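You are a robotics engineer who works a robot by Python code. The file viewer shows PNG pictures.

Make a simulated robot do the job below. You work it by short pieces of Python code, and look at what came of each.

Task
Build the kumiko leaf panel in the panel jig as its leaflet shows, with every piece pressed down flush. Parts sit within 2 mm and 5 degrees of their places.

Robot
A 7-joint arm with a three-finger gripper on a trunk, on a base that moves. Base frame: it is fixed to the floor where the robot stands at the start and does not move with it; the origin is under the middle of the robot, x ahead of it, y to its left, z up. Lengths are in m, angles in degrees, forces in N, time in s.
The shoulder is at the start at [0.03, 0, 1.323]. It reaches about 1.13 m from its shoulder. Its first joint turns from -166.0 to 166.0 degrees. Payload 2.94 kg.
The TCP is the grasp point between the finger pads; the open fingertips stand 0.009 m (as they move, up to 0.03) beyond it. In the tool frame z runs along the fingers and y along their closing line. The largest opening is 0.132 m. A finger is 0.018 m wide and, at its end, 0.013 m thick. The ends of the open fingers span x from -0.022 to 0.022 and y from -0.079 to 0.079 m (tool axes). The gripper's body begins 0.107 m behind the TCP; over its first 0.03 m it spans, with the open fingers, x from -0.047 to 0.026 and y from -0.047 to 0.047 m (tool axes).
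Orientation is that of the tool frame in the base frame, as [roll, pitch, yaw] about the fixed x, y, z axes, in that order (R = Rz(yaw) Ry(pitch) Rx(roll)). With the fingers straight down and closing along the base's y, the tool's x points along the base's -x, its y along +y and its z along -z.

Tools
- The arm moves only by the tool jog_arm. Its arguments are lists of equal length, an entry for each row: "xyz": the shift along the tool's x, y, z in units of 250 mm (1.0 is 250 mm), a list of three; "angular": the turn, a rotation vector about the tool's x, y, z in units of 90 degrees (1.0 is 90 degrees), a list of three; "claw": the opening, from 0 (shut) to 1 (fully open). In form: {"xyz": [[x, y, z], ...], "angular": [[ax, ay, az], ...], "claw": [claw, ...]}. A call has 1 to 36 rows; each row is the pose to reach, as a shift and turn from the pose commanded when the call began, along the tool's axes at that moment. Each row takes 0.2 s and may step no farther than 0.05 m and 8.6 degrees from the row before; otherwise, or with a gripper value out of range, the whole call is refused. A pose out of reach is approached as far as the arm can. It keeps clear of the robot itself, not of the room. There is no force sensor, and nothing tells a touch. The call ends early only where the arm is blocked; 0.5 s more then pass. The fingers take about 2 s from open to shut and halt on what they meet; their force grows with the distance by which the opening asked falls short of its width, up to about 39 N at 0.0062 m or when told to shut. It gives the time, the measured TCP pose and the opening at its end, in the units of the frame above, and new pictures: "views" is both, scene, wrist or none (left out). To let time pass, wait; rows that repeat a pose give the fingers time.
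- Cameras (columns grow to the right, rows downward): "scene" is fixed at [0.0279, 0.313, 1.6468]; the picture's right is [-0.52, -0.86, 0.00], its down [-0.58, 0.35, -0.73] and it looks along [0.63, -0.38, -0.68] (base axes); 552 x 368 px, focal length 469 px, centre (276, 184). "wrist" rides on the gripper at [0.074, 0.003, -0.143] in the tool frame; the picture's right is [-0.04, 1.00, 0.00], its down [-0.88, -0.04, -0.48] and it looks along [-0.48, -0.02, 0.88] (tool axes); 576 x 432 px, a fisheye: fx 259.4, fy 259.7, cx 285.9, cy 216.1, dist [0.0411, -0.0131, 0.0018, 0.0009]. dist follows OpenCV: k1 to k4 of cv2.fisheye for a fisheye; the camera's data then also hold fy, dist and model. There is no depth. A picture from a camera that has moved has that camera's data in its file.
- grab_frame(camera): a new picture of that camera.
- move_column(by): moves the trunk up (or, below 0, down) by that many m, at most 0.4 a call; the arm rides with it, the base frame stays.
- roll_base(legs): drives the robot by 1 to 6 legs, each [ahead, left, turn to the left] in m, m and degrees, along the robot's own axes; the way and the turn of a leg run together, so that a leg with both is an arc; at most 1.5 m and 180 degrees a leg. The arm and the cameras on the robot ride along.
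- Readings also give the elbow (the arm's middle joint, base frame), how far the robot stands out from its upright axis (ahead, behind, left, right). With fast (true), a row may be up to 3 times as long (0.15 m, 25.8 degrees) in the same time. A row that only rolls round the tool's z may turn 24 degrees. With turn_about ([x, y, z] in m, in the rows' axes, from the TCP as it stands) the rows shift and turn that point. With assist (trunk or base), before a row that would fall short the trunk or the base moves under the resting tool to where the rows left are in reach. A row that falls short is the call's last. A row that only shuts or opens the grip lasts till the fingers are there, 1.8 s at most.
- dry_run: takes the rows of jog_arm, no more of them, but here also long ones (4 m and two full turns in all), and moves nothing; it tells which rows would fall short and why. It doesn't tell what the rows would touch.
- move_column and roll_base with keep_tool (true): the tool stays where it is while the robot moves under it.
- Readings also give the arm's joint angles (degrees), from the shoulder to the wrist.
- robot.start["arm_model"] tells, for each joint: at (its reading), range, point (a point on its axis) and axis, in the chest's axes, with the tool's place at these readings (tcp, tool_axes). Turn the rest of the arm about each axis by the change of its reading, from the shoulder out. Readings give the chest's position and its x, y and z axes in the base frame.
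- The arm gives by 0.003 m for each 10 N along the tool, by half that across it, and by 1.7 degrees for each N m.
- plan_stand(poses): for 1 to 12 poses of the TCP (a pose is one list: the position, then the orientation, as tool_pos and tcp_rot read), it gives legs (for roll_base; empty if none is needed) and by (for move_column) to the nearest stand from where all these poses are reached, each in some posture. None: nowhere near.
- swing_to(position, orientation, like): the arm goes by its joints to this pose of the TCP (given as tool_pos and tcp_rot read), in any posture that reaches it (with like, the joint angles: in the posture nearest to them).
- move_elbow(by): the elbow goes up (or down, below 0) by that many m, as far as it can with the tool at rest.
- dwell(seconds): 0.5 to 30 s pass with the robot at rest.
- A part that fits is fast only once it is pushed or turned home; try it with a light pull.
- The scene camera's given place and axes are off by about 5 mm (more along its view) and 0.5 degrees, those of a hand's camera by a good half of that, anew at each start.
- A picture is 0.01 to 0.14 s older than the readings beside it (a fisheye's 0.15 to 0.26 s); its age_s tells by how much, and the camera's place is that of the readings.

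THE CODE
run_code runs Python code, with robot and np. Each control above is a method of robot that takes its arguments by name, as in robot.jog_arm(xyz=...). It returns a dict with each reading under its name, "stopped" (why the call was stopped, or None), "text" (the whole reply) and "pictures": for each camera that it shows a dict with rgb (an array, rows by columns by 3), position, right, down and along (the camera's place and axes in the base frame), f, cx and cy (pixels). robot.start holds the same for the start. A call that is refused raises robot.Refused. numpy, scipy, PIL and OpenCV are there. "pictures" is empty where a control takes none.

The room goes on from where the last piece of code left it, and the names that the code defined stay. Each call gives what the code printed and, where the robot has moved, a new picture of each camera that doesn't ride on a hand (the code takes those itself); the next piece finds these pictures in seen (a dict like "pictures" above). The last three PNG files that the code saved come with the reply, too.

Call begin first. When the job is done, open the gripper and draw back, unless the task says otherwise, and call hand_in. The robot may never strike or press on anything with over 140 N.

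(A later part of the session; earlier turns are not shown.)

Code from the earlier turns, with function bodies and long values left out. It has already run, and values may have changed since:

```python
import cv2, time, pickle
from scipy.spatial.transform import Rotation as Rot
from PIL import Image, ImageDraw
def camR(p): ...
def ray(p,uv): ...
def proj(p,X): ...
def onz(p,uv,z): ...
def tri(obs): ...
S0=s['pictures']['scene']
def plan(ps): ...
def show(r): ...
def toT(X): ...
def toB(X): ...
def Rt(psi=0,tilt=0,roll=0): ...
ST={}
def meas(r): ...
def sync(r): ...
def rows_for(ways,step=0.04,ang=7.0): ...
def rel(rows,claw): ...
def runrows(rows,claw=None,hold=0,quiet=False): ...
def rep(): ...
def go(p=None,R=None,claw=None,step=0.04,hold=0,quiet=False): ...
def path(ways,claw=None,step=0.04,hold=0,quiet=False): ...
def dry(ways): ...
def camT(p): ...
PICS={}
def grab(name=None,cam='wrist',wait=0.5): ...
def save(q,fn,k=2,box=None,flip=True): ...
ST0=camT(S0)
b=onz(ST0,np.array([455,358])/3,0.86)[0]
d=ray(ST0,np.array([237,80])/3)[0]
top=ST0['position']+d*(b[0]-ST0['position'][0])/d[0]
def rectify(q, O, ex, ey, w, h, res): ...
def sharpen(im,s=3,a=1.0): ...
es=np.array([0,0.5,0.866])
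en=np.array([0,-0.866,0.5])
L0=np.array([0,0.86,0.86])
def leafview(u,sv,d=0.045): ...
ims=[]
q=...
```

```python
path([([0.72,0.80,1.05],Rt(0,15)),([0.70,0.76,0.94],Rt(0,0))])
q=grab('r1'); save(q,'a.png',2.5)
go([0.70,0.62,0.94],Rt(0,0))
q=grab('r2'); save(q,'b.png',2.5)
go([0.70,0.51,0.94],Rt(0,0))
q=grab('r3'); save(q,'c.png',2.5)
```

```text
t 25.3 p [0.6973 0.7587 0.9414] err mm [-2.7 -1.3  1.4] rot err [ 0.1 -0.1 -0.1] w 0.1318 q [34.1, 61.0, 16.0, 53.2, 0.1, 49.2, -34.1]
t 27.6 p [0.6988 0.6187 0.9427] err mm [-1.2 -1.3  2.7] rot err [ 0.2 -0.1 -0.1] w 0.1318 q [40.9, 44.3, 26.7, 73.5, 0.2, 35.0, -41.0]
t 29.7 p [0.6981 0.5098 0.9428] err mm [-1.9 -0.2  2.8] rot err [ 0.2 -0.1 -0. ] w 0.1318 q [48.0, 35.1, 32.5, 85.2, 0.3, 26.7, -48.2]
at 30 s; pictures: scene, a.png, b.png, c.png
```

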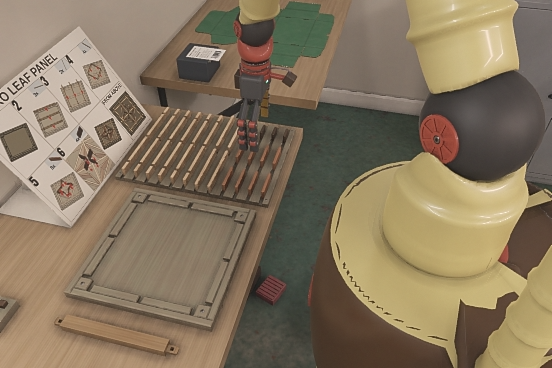

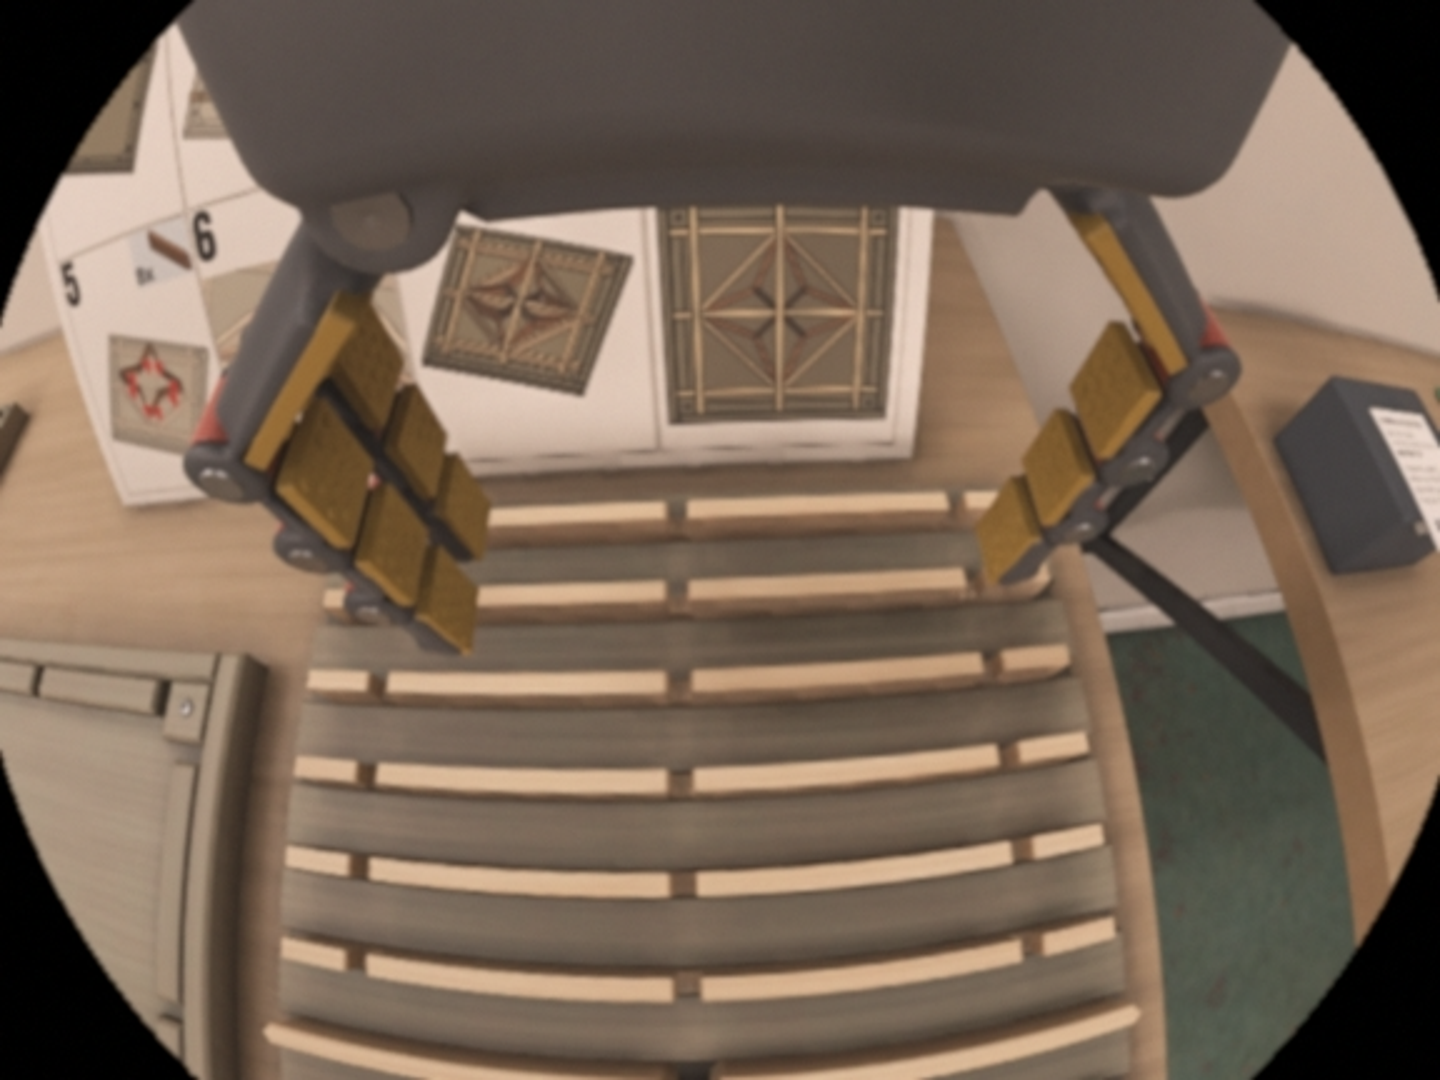

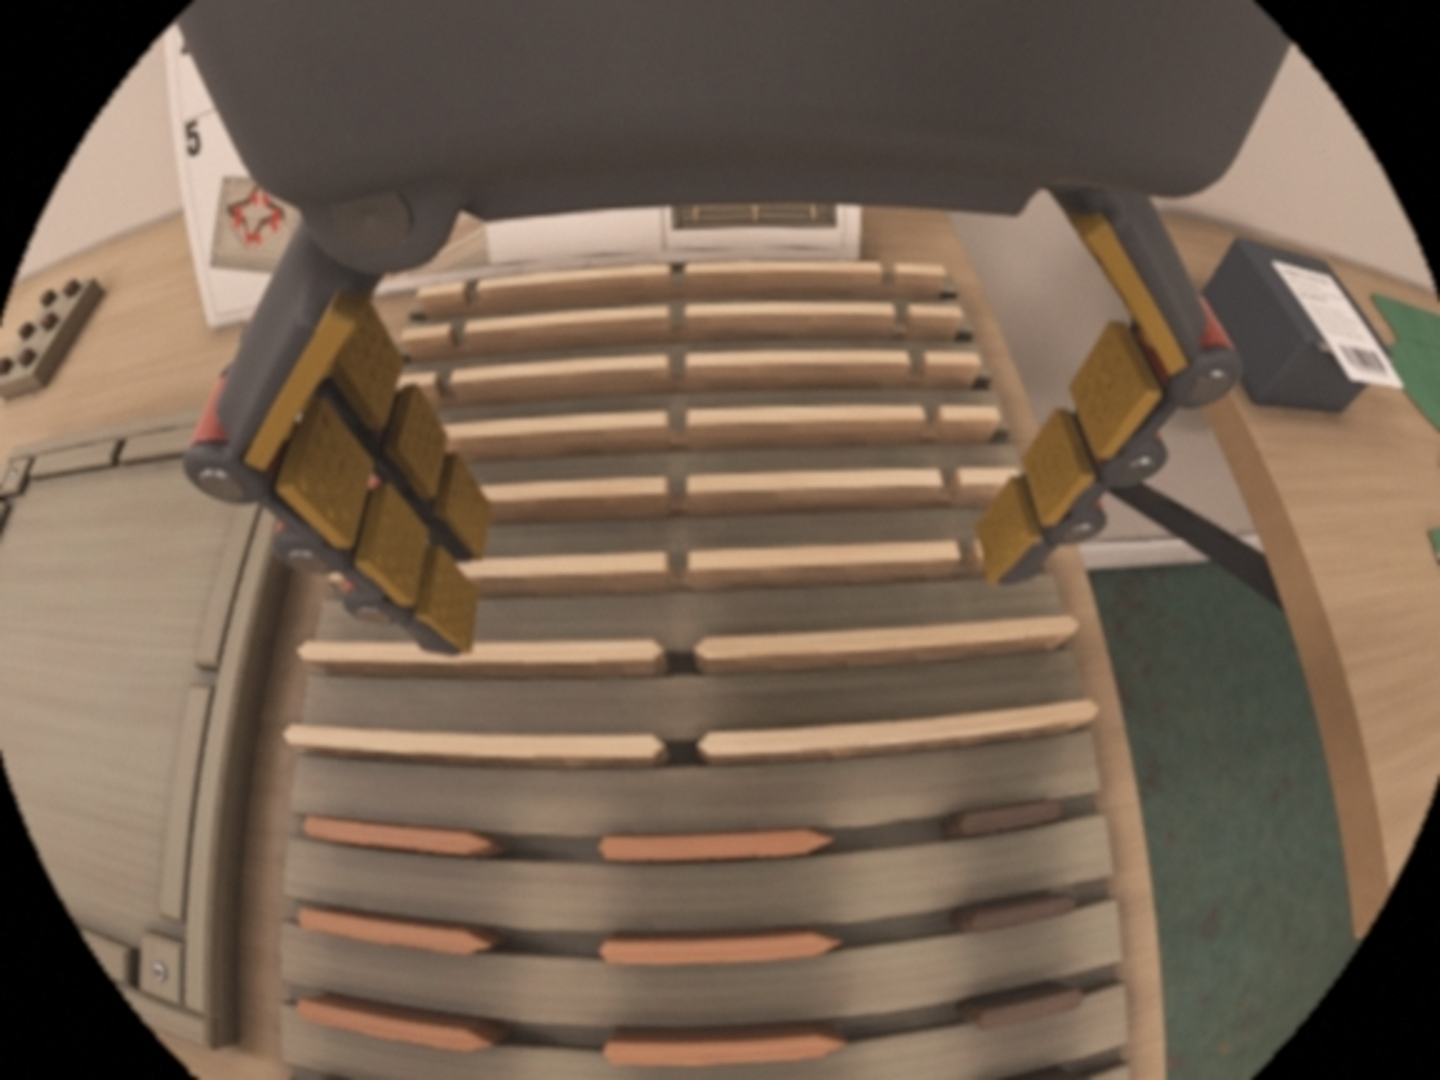

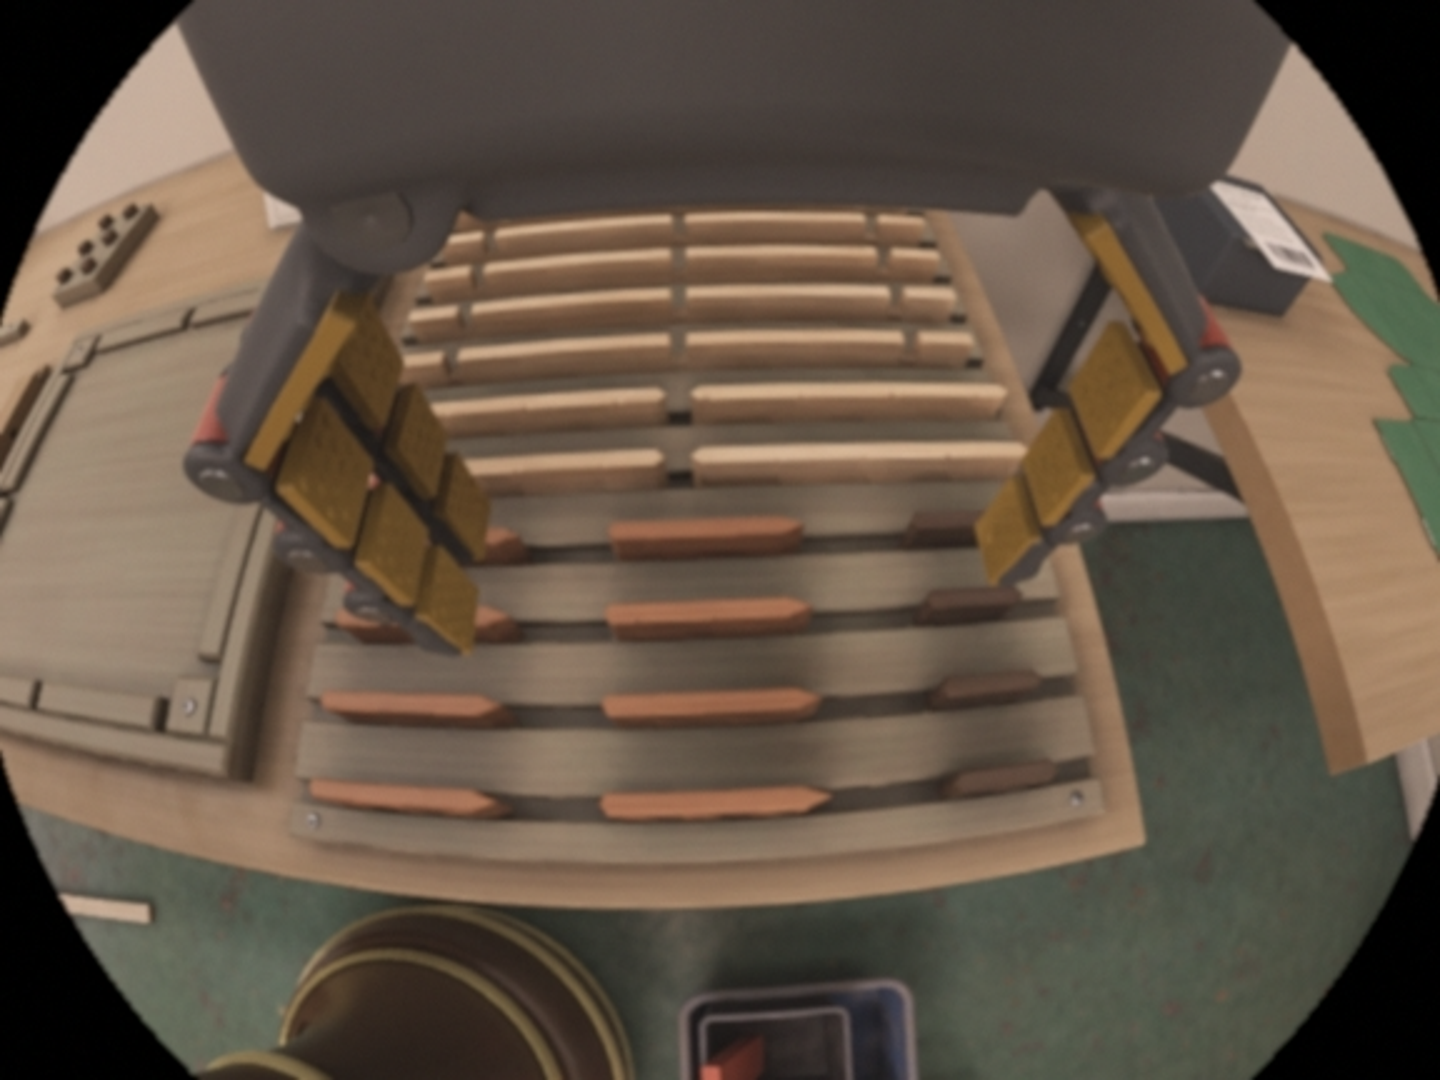

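```python
go([0.37,0.66,0.96],Rt(0,0)); q=grab('j1'); save(q,'a.png',2.5)
go([0.37,0.60,0.93],Rt(0,-22)); q=grab('j2'); save(q,'b.png',2.5)
go([0.33,0.62,0.96],Rt(90,0)); q=grab('j3'); save(q,'c.png',2.5)
go([0.37,0.58,0.96],Rt(150,0)); q=grab('j4')
go([0.37,0.62,0.96],Rt(45,0)); q=grab('j5')
go([0.37,0.62,0.96],Rt(-45,0)); q=grab('j6')
go([0.41,0.62,0.96],Rt(-90,0)); q=grab('j7')
go([0.37,0.58,0.96],Rt(-160,0)); q=grab('j8')
```

```text
t 33.3 p [0.3688 0.6581 0.9594] err mm [-1.2 -1.9 -0.6] rot err [ 0.1 -0.2 -0. ] w 0.1318 q [10.9, 30.5, 34.7, 90.1, -0.2, 24.3, -10.7]
t 35.2 p [0.3683 0.6005 0.932 ] err mm [-1.7  0.5  2. ] rot err [-0.1  -0.28  0.21] w 0.1318 q [10.0, 40.9, 30.9, 83.0, -5.4, 46.8, -5.7]
t 39.5 p [0.3285 0.6188 0.9617] err mm [-1.5 -1.2  1.7] rot err [-0.1 -0.2  0.1] w 0.1318 q [7.2, 27.3, 34.7, 98.1, 0.0, 19.6, -97.3]
t 42.3 p [0.3689 0.5764 0.9626] err mm [-1.1 -3.6  2.6] rot err [-0.09  0.05  0.2 ] w 0.1318 q [12.8, 24.4, 36.8, 102.0, 0.3, 16.8, -163.4]
t 46.1 p [0.3685 0.619  0.9612] err mm [-1.5 -1.   1.2] rot err [ 0.07  0.07 -0.4 ] w 0.1318 q [11.8, 27.4, 35.4, 96.5, 0.4, 20.3, -56.8]
t 49.7 p [0.3695 0.6191 0.9606] err mm [-0.5 -0.9  0.6] rot err [-0.14 -0.    0.1 ] w 0.1318 q [11.8, 27.3, 35.8, 96.0, 0.1, 20.7, 33.1]
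t 52.1 p [0.4097 0.6183 0.9611] err mm [-0.3 -1.7  1.1] rot err [-0.2  0.2 -0.2] w 0.1318 q [16.2, 28.1, 35.5, 94.5, 0.5, 21.8, 73.3]
t 55.0 p [0.3676 0.5785 0.962 ] err mm [-2.4 -1.5  2. ] rot err [-0.09 -0.35 -0.3 ] w 0.1318 q [12.5, 24.0, 39.0, 100.4, -0.7, 16.5, 148.4]
at 55 s; pictures: scene, a.png, b.png, c.png
```

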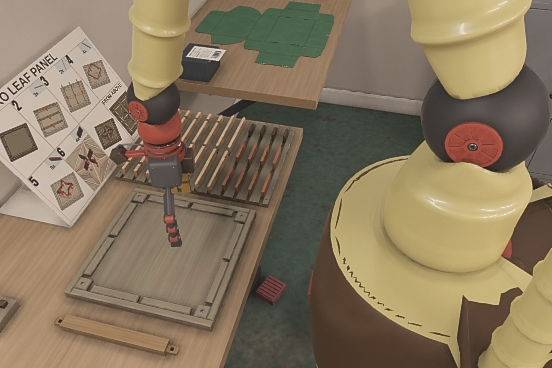

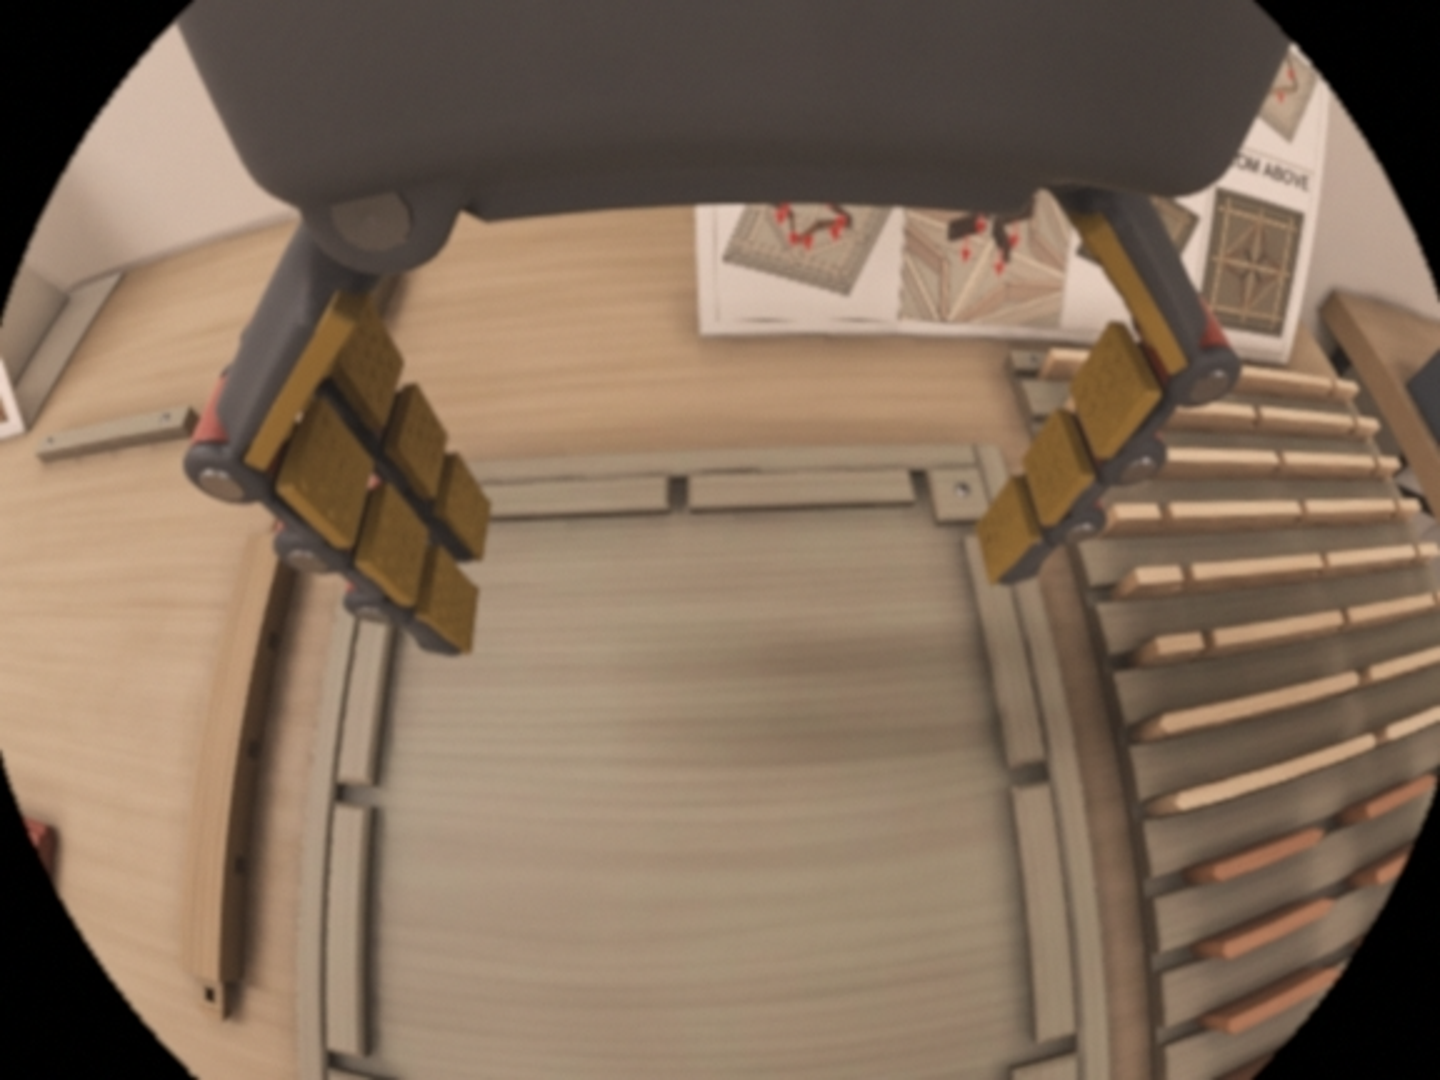

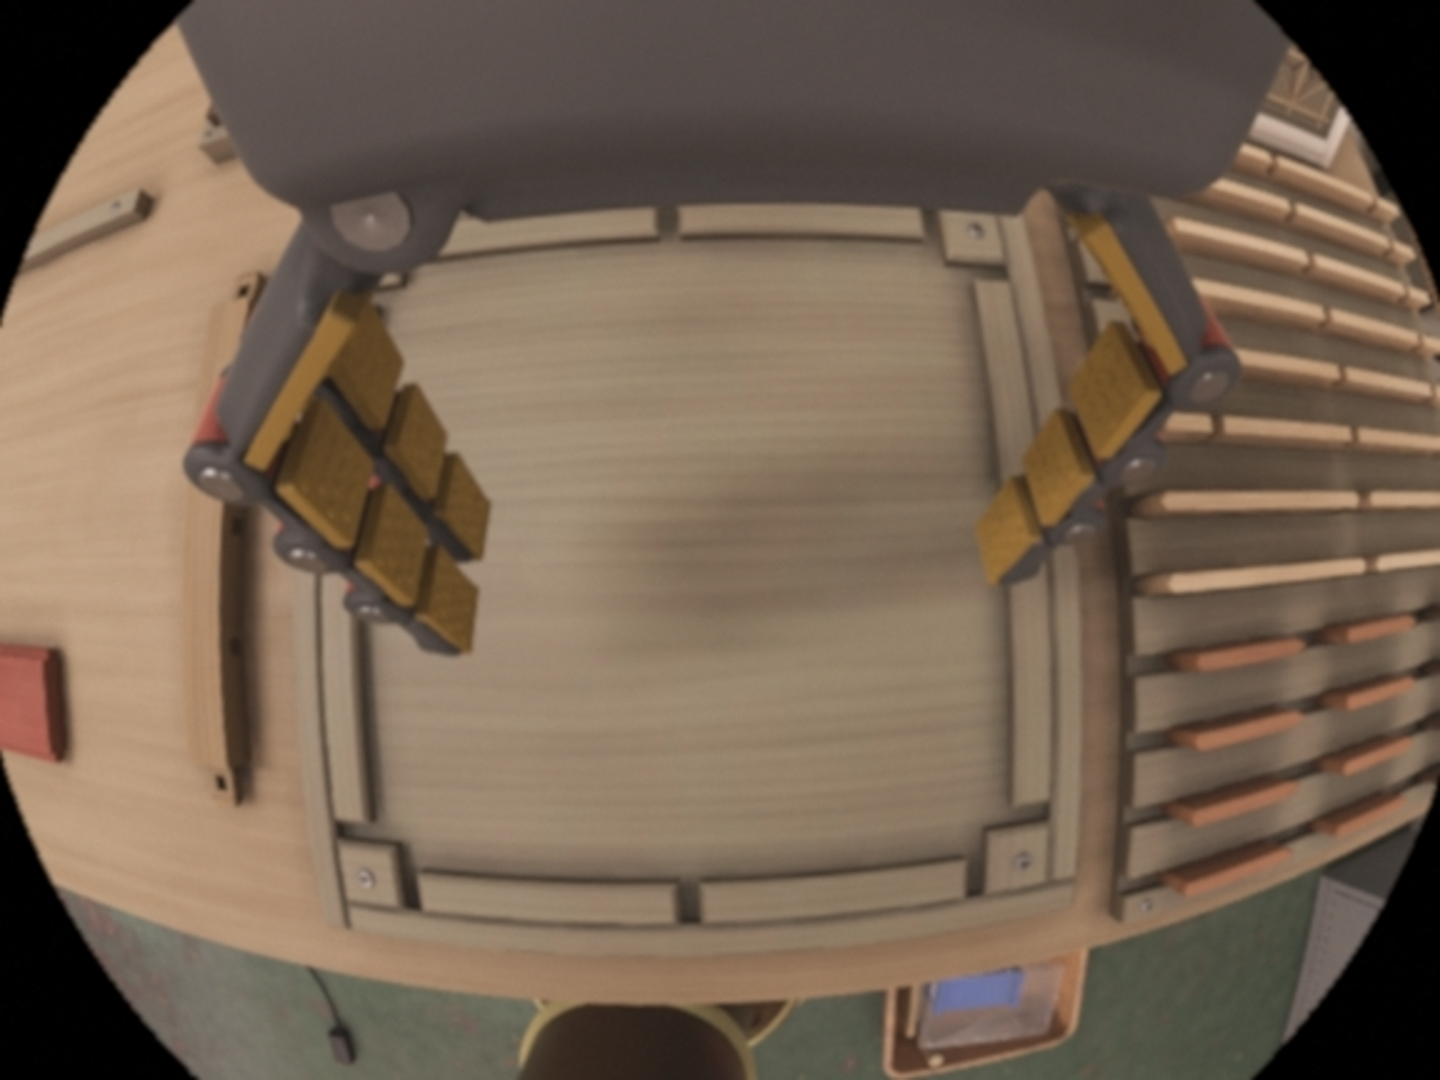

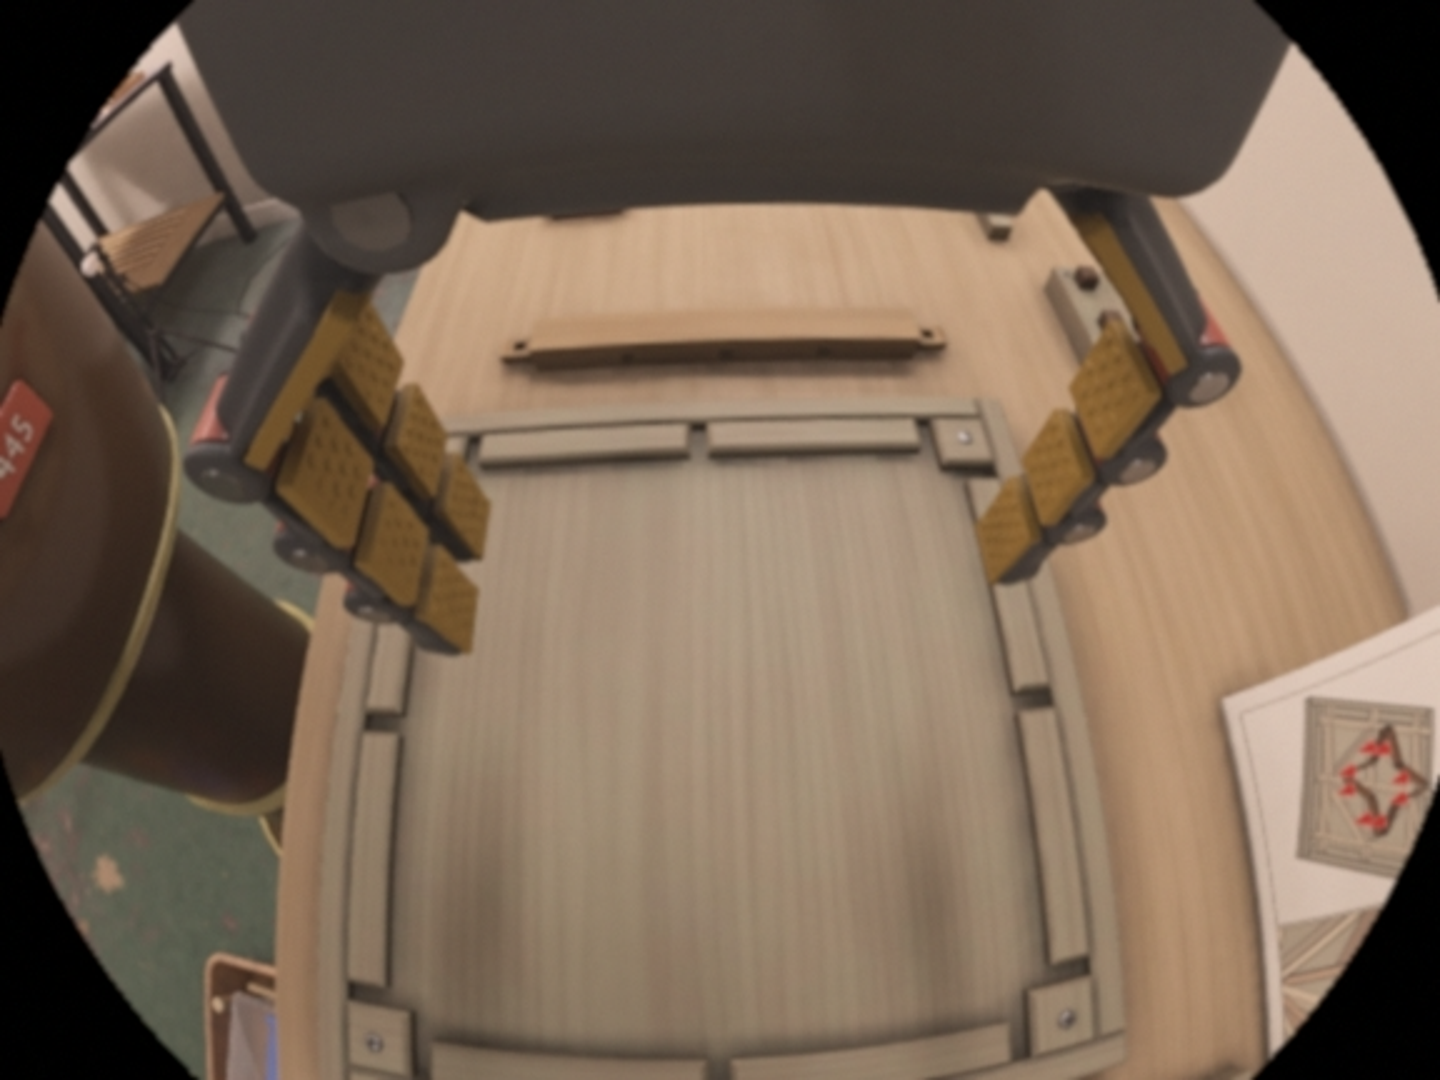

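```python
def uf(X,Y,k=2.5): return np.array([575.5-X/k,431.5-Y/k])
P=PICS
print(tri([(P['j2'],uf(975,231)),(P['j3'],uf(1066,1018)),(P['j1'],uf(962,490)),(P['r1'],uf(185,708))]))
print(tri([(P['j2'],uf(1022,861)),(P['j3'],uf(374,1042)),(P['r3'],uf(189,707)),(P['r2'],uf(159,971))]))
print(tri([(P['j2'],uf(1147,906)),(P['r3'],uf(313,820))]))
def ortho(q,u0,u1,v0,v1,z,res):
    return rectify(q,[u0,v1,z],[1,0,0],[0,-1,0],u1-u0,v1-v0,res)
ims=[ortho(P['j%d'%i],0.19,0.55,0.44,0.80,0.872,0.0008) for i in range(1,9)]
Image.fromarray(np.vstack([np.hstack(ims[:4]),np.hstack(ims[4:])])).save('a.png')
```

```text
(array([0.4765, 0.7315, 0.8739]), [array([ 1. , -0.2]), array([ 2.4, -2.9]), array([1.1, 1.4]), array([0.4, 0.9])])
(array([0.4763, 0.4831, 0.8717]), [array([2. , 0.4]), array([ 3.1, -0.7]), array([-0.6,  1.4]), array([-0.6,  0.5])])
(array([0.5459, 0.4442, 0.8668]), [array([ 0.1, -0.4]), array([-0.3,  0.4])])
at 55 s; pictures: a.png
```

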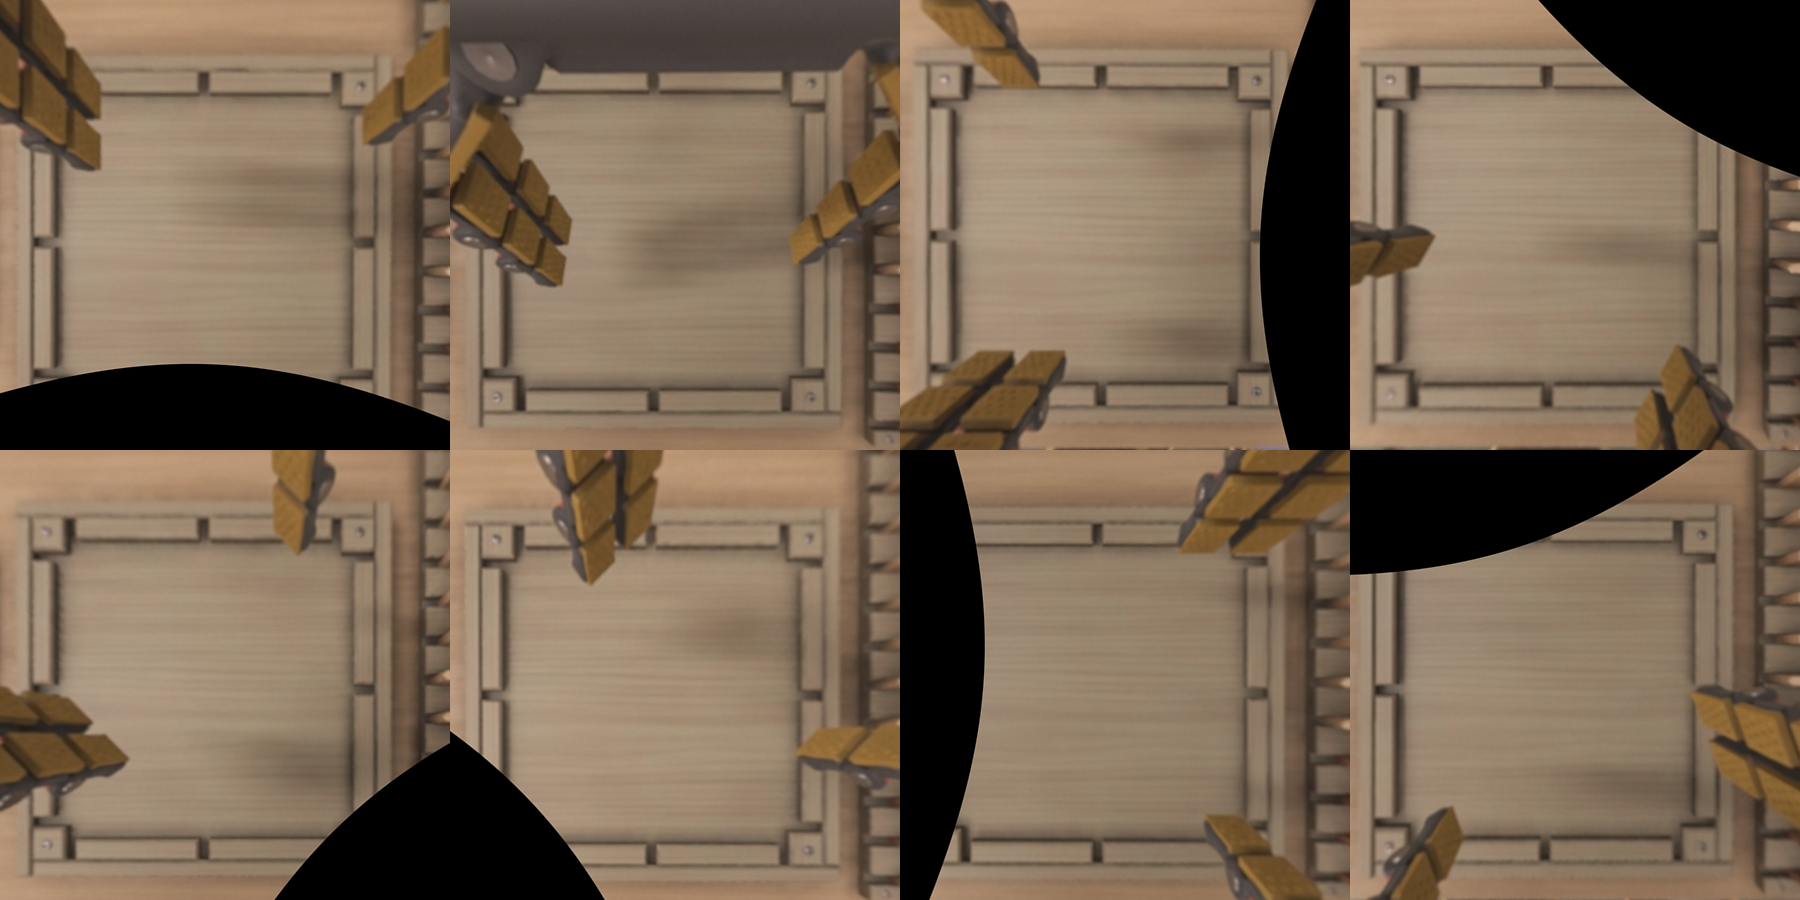

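```python
SC={'FR':[0.477,0.733,0.872],'NR':[0.476,0.483,0.872],'NL':[0.226,0.483,0.872],'FL':[0.226,0.734,0.872],'RNL':[0.546,0.444,0.866],'RNR':[0.843,0.444,0.866]}
def findscrew(q,X,half=0.009):
    res=0.0002
    uv=proj(q,X)[0]
    if not(6<uv[0]<570 and 6<uv[1]<426): return None
    im=ortho(q,X[0]-half,X[0]+half,X[1]-half,X[1]+half,X[2],res)
    f=im.astype(np.float32)+1
    c=(f[...,2]-f[...,0])/(f.sum(2)/3)
    c=cv2.GaussianBlur(c,(0,0),2); c-=np.median(c)
    k=cv2.GaussianBlur(c,(0,0),8); j,i=np.unravel_index(np.argmax(k),k.shape)
    yy,xx=np.mgrid[:c.shape[0],:c.shape[1]]
    for it in range(5):
        wgt=np.clip(c-0.3*k.max(),0,None)*(np.hypot(xx-i,yy-j)<24)
        if wgt.sum()<=0: return None
        i=(wgt*xx).sum()/wgt.sum(); j=(wgt*yy).sum()/wgt.sum()
    Y=np.array([X[0]-half+(i+.5)*res,X[1]+half-(j+.5)*res,X[2]])
    im=im.copy(); cv2.circle(im,(int(i),int(j)),2,(255,0,0),-1)
    return proj(q,Y)[0],k.max(),im
names=['j%d'%i for i in range(1,9)]+['r1','r2','r3']
rowsim=[];OB={}
for sn,X in SC.items():
    row=[]
    for n in names:
        o=findscrew(P[n],X)
        if o is None: row.append(np.zeros((90,90,3),np.uint8)); continue
        OB[n,sn]=o[0]; im=o[2]; cv2.putText(im,'%.2f'%o[1],(2,12),0,0.4,(255,255,0)); row.append(im)
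    rowsim.append(np.hstack(row))
Image.fromarray(np.vstack(rowsim)).resize((1485,810)).save('a.png')
```

```text
at 55 s; pictures: a.png
```

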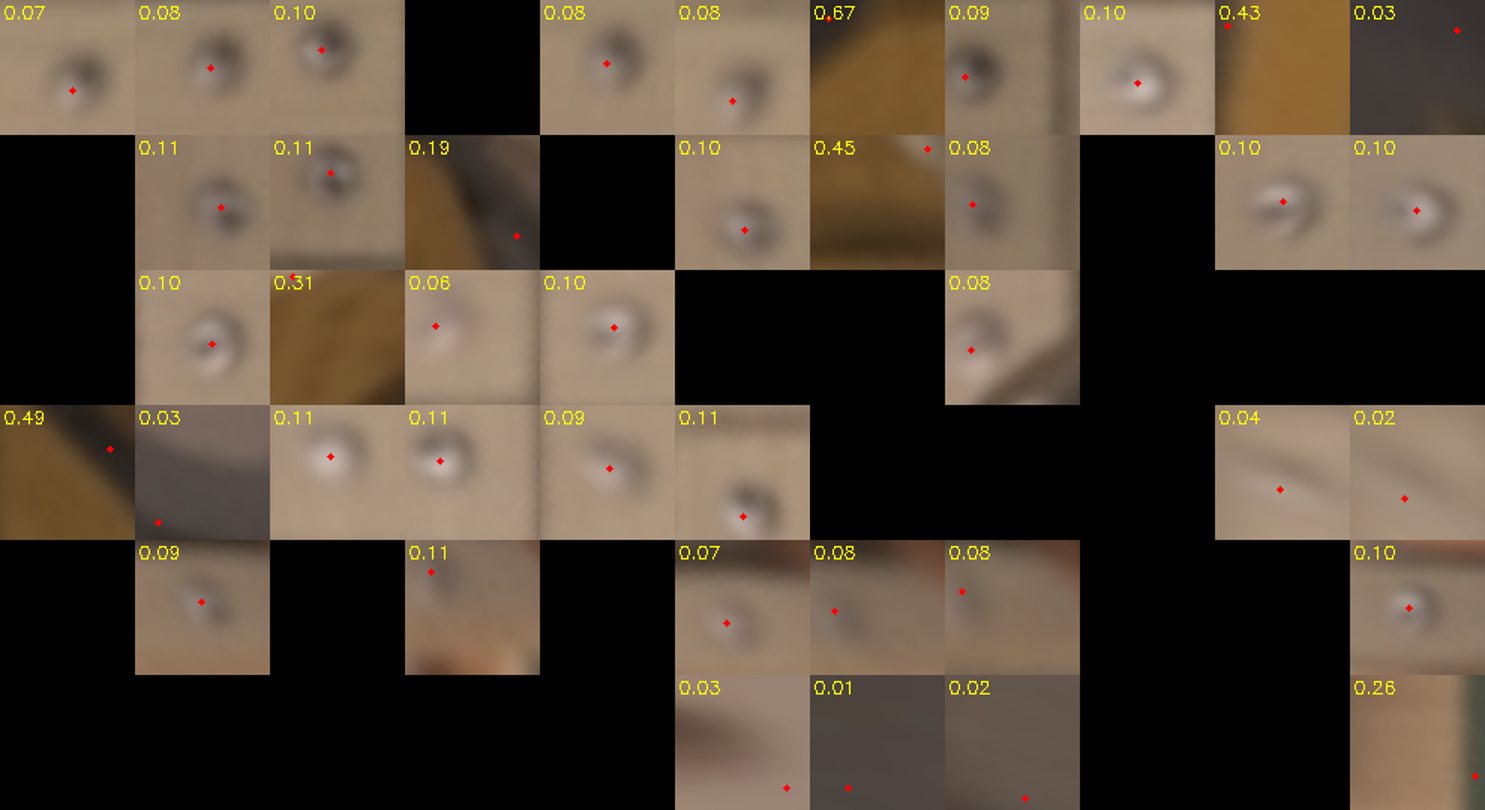

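```python
from scipy.optimize import least_squares
def findscrew(q,X,half=0.009):
    res=0.0002
    uv=proj(q,X)[0]
    if not(6<uv[0]<570 and 6<uv[1]<426): return None
    im=ortho(q,X[0]-half,X[0]+half,X[1]-half,X[1]+half,X[2],res)
    f=im.astype(np.float32)+1
    c=(f[...,2]-(f[...,0]+f[...,1])/2)
    c=cv2.GaussianBlur(c,(0,0),2); c-=np.median(c)
    k=cv2.GaussianBlur(c,(0,0),8); j,i=np.unravel_index(np.argmax(k[15:-15,15:-15]),(60,60)); j+=15;i+=15; km=k[j,i]
    yy,xx=np.mgrid[:c.shape[0],:c.shape[1]]
    for it in range(5):
        wgt=np.clip(c-0.3*km,0,km*0.6)*(np.hypot(xx-i,yy-j)<24)
        if wgt.sum()<=0: return None
        i=(wgt*xx).sum()/wgt.sum(); j=(wgt*yy).sum()/wgt.sum()
    Y=np.array([X[0]-half+(i+.5)*res,X[1]+half-(j+.5)*res,X[2]])
    im=im.copy(); cv2.circle(im,(int(i),int(j)),2,(255,0,0),-1)
    return proj(q,Y)[0],km,im
good={'FR':['j1','j2','j3','j5','j6','j8','r1'],'NR':['j2','j3','j6','j8','r2','r3'],'NL':['j2','j4','j5','j8'],'FL':['j3','j4','j5','j6'],'RNL':['j2','j6','r3']}
OB={};tiles=[]
for sn,ns in good.items():
    for n in ns:
        o=findscrew(P[n],SC[sn]); OB[n,sn]=o[0]; tiles.append(o[2])
Image.fromarray(np.vstack([np.hstack(tiles[:12]),np.hstack(tiles[12:24])])).resize((1620,270)).save('a.png')
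# nominal hand-eye
HE=[]
for n in names:
    p,R=P[n]['tool']; HE.append(np.r_[R.T@(P[n]['position']-p),Rot.from_matrix(R.T@camR(P[n])).as_rotvec()])
HE=np.array(HE); print(HE.mean(0),HE.std(0))
HE0=HE.mean(0); HEt=HE0[:3].copy(); HER=Rot.from_rotvec(HE0[3:]).as_matrix()
def mk(q,pos,R):
    o=dict(q); o['position']=pos; o['right'],o['down'],o['along']=R.T; return o
def corr(q,he,d=np.zeros(6)):
    Rc=camR(q); Rtool=Rc@HER.T; pt=q['position']-Rtool@HEt
    Rtool=Rot.from_rotvec(d[3:]).as_matrix()@Rtool; pt=pt+d[:3]
    o=mk(q,pt+Rtool@(HEt+he[:3]),Rtool@HER@Rot.from_rotvec(he[3:6]).as_matrix()); o['tp']=pt;o['tR']=Rtool
    return o
sns=list(good)
def resid(x):
    he=x[:6]; X=x[6:6+15].reshape(-1,3); D=x[21:].reshape(-1,6); out=[]
    C={n:corr(P[n],he,D[i]) for i,n in enumerate(names)}
    for (n,sn),uv in OB.items(): out+=list((proj(C[n],X[sns.index(sn)])[0]-uv)/0.4)
    out+=list((D[:,:3]/0.0005).ravel())+list((D[:,3:]/np.radians(0.1)).ravel())+list(he[:3]/0.004)+list(he[3:]/np.radians(0.5))
    return np.array(out)
x0=np.r_[np.zeros(6),np.array([SC[k] for k in sns]).ravel(),np.zeros(6*len(names))]
sol=least_squares(resid,x0,x_scale=0.001); x=sol.x
cov=np.linalg.inv(sol.jac.T@sol.jac); sd=np.sqrt(np.diag(cov))
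print(x[:3]*1000,np.degrees(x[3:6]),sd[:3]*1000,np.degrees(sd[3:6])); print(x[6:21].reshape(-1,3)); print(sd[6:21]*1000); print(sol.fun[:2*len(OB)].std()*0.4); print((x[21:].reshape(-1,6)*[1000,1000,1000,57,57,57]).round(2))
he=x[:6].copy()
```

```text
[ 0.0737  0.0033 -0.144  -0.3823 -0.399   1.5777] [0.0009 0.0005 0.0007 0.0009 0.0018 0.001 ]
[-1.4213  3.4785  0.0224] [ 0.1037 -0.0823  0.124 ] [0.5961 0.6843 1.6539] [0.1132 0.1182 0.0983]
[[0.4749 0.7317 0.8733]
 [0.474  0.4833 0.873 ]
 [0.2251 0.4836 0.8724]
 [0.2247 0.7337 0.8714]
 [0.5429 0.4473 0.8659]]
[0.4553 0.462  1.7778 0.4258 0.4148 1.7134 1.4431 1.1842 2.5555 1.1773 1.1254 2.2591 0.5597 0.5123 1.7302]
0.6466298161042756
[[-0.1   0.29  0.13  0.02 -0.    0.03]
 [ 0.22 -0.09 -0.55 -0.01  0.09  0.07]
 [ 0.15 -0.04  0.16 -0.   -0.02  0.01]
 [ 0.13 -0.18 -0.18 -0.02 -0.03  0.02]
 [ 0.04  0.25 -0.22  0.02 -0.03  0.01]
 [-0.77 -0.21  0.88 -0.03 -0.   -0.28]
 [ 0.    0.    0.   -0.   -0.   -0.  ]
 [ 0.06 -0.12 -0.04 -0.01 -0.01  0.  ]
 [ 0.08 -0.27 -0.14 -0.01 -0.03  0.04]
 [ 0.08 -0.46  0.06 -0.03  0.01  0.08]
 [ 0.12  0.84 -0.1   0.06 -0.01 -0.02]]
at 55 s; pictures: a.png
```

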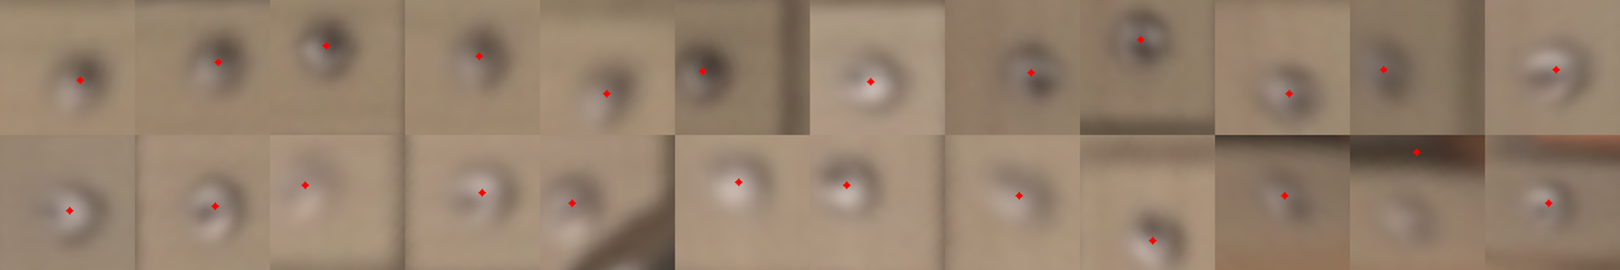

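```python
del OB['j6','RNL']
sol=least_squares(resid,x0,x_scale=0.001); x=sol.x
print(x[:3]*1000,np.degrees(x[3:6])); print(x[6:21].reshape(-1,3)); print(sol.fun[:2*len(OB)].std()*0.4); print((x[21:].reshape(-1,6)*[1000,1000,1000,57,57,57]).round(2))
he=x[:6].copy()
go([0.35,0.60,0.93],Rt(-90,0)); go([0.35,0.60,0.93],Rt(0,0))
for i in range(6):
    r=robot.dwell(seconds=0.5); g=robot.grab_frame(camera='wrist'); print(meas(r)[0],r['tcp_rot'],toT(g['pictures']['wrist']['position']),g['taken'])
print(g['text'])
```

```text
[-1.9064  2.7704  2.1015] [0.1412 0.1223 0.0106]
[[0.4743 0.7318 0.8714]
 [0.4742 0.4835 0.8711]
 [0.2253 0.4832 0.8708]
 [0.2252 0.7324 0.8706]
 [0.5423 0.4456 0.864 ]]
0.08183219259717026
[[-0.11  0.18  0.05  0.01  0.    0.02]
 [-0.03 -0.14 -0.28 -0.01  0.01 -0.  ]
 [ 0.24 -0.15  0.21 -0.01 -0.03 -0.01]
 [ 0.01 -0.12 -0.05 -0.02 -0.01  0.  ]
 [ 0.15  0.14 -0.16  0.01 -0.03  0.  ]
 [-0.16  0.18  0.16  0.04  0.03 -0.03]
 [ 0.   -0.    0.   -0.   -0.    0.  ]
 [-0.22 -0.09  0.08 -0.02  0.03  0.01]
 [ 0.02 -0.11 -0.05 -0.   -0.01  0.02]
 [ 0.03 -0.2   0.03 -0.01  0.    0.03]
 [ 0.06  0.31  0.    0.02 -0.   -0.05]]
t 57.8 p [0.3471 0.5988 0.9317] err mm [-2.9 -1.2  1.7] rot err [-0.1 -0.   0.3] w 0.1318 q [9.8, 28.8, 39.1, 96.2, -0.3, 15.8, 80.2]
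t 60.9 p [0.3487 0.5986 0.9324] err mm [-1.3 -1.4  2.4] rot err [ 0.  -0.3 -0. ] w 0.1318 q [9.8, 28.6, 39.2, 96.4, -0.7, 15.4, -9.1]
[0.3487 0.5989 0.9322] [-179.7, -0.1, -135.1] [0.3438 0.5245 1.075 ] 
[0.3487 0.5989 0.9322] [-179.7, -0.1, -135.1] [0.3439 0.5245 1.075 ] 
[0.3487 0.5989 0.9322] [-179.7, -0.1, -135.1] [0.3439 0.5245 1.075 ] 
[0.3487 0.5989 0.9322] [-179.7, -0.1, -135.1] [0.3439 0.5245 1.075 ] 
[0.3487 0.5989 0.9322] [-179.7, -0.1, -135.1] [0.3439 0.5245 1.075 ] 
[0.3487 0.5989 0.9322] [-179.7, -0.1, -135.1] [0.3439 0.5245 1.075 ] 
taken
at 64 s; pictures: scene
```

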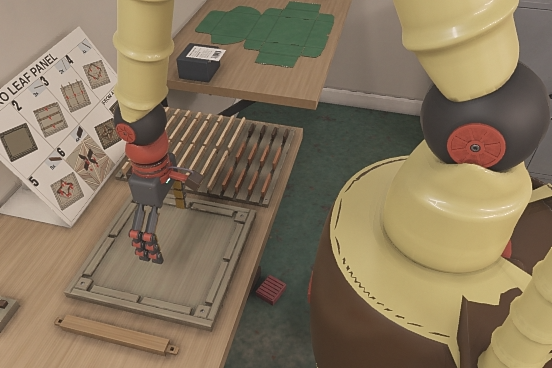

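```python
def grab(name=None,wait=0.5):
    if wait: ST['r']=robot.dwell(seconds=wait)
    q=camT(robot.grab_frame(camera='wrist')['pictures']['wrist']); q['tool']=meas(ST['r']); q['w']=ST['r']['gripper_width']; q['cmd']=(ST['p'].copy(),ST['R'].copy())
    if name: PICS[name]=q
    o=corr(q,he); o['raw']=q
    return o
def C(n):
    o=corr(PICS[n],he); o['raw']=PICS[n]; return o
go([0.35,0.60,0.95],Rt(0,0),claw=0.16,hold=6)
q=grab('c16'); save(q,'a.png',2.5); print(q['tp'],q['w'])
go([0.56,0.72,0.95],Rt(-90,0)); q=grab('r4'); save(q,'b.png',2.5); print(q['tp']-ST['p'])
go([0.60,0.53,0.95],Rt(-90,0)); q=grab('r5'); save(q,'c.png',2.5); print(q['tp']-ST['p'])
```

```text
t 65.8 p [0.3487 0.5981 0.9504] err mm [-1.3 -1.9  0.4] rot err [-0.2 -0.4 -0.2] w 0.0219 q [9.7, 26.5, 38.5, 97.7, -1.1, 17.2, -8.5]
[0.3485 0.598  0.952 ] 0.0219
t 70.0 p [0.5593 0.7206 0.9519] err mm [-0.7  0.6  1.9] rot err [-0.1 -0.3 -0. ] w 0.0219 q [25.9, 45.3, 27.0, 71.5, -0.4, 35.9, 64.4]
[-0.0025 -0.0004  0.0013]
t 72.0 p [0.5983 0.5287 0.9525] err mm [-1.7 -1.3  2.5] rot err [ 0.2 -0.2 -0.1] w 0.0219 q [38.9, 29.6, 37.1, 91.7, -0.2, 21.1, 51.2]
[-0.0028 -0.001   0.0032]
at 72 s; pictures: scene, a.png, b.png, c.png
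```

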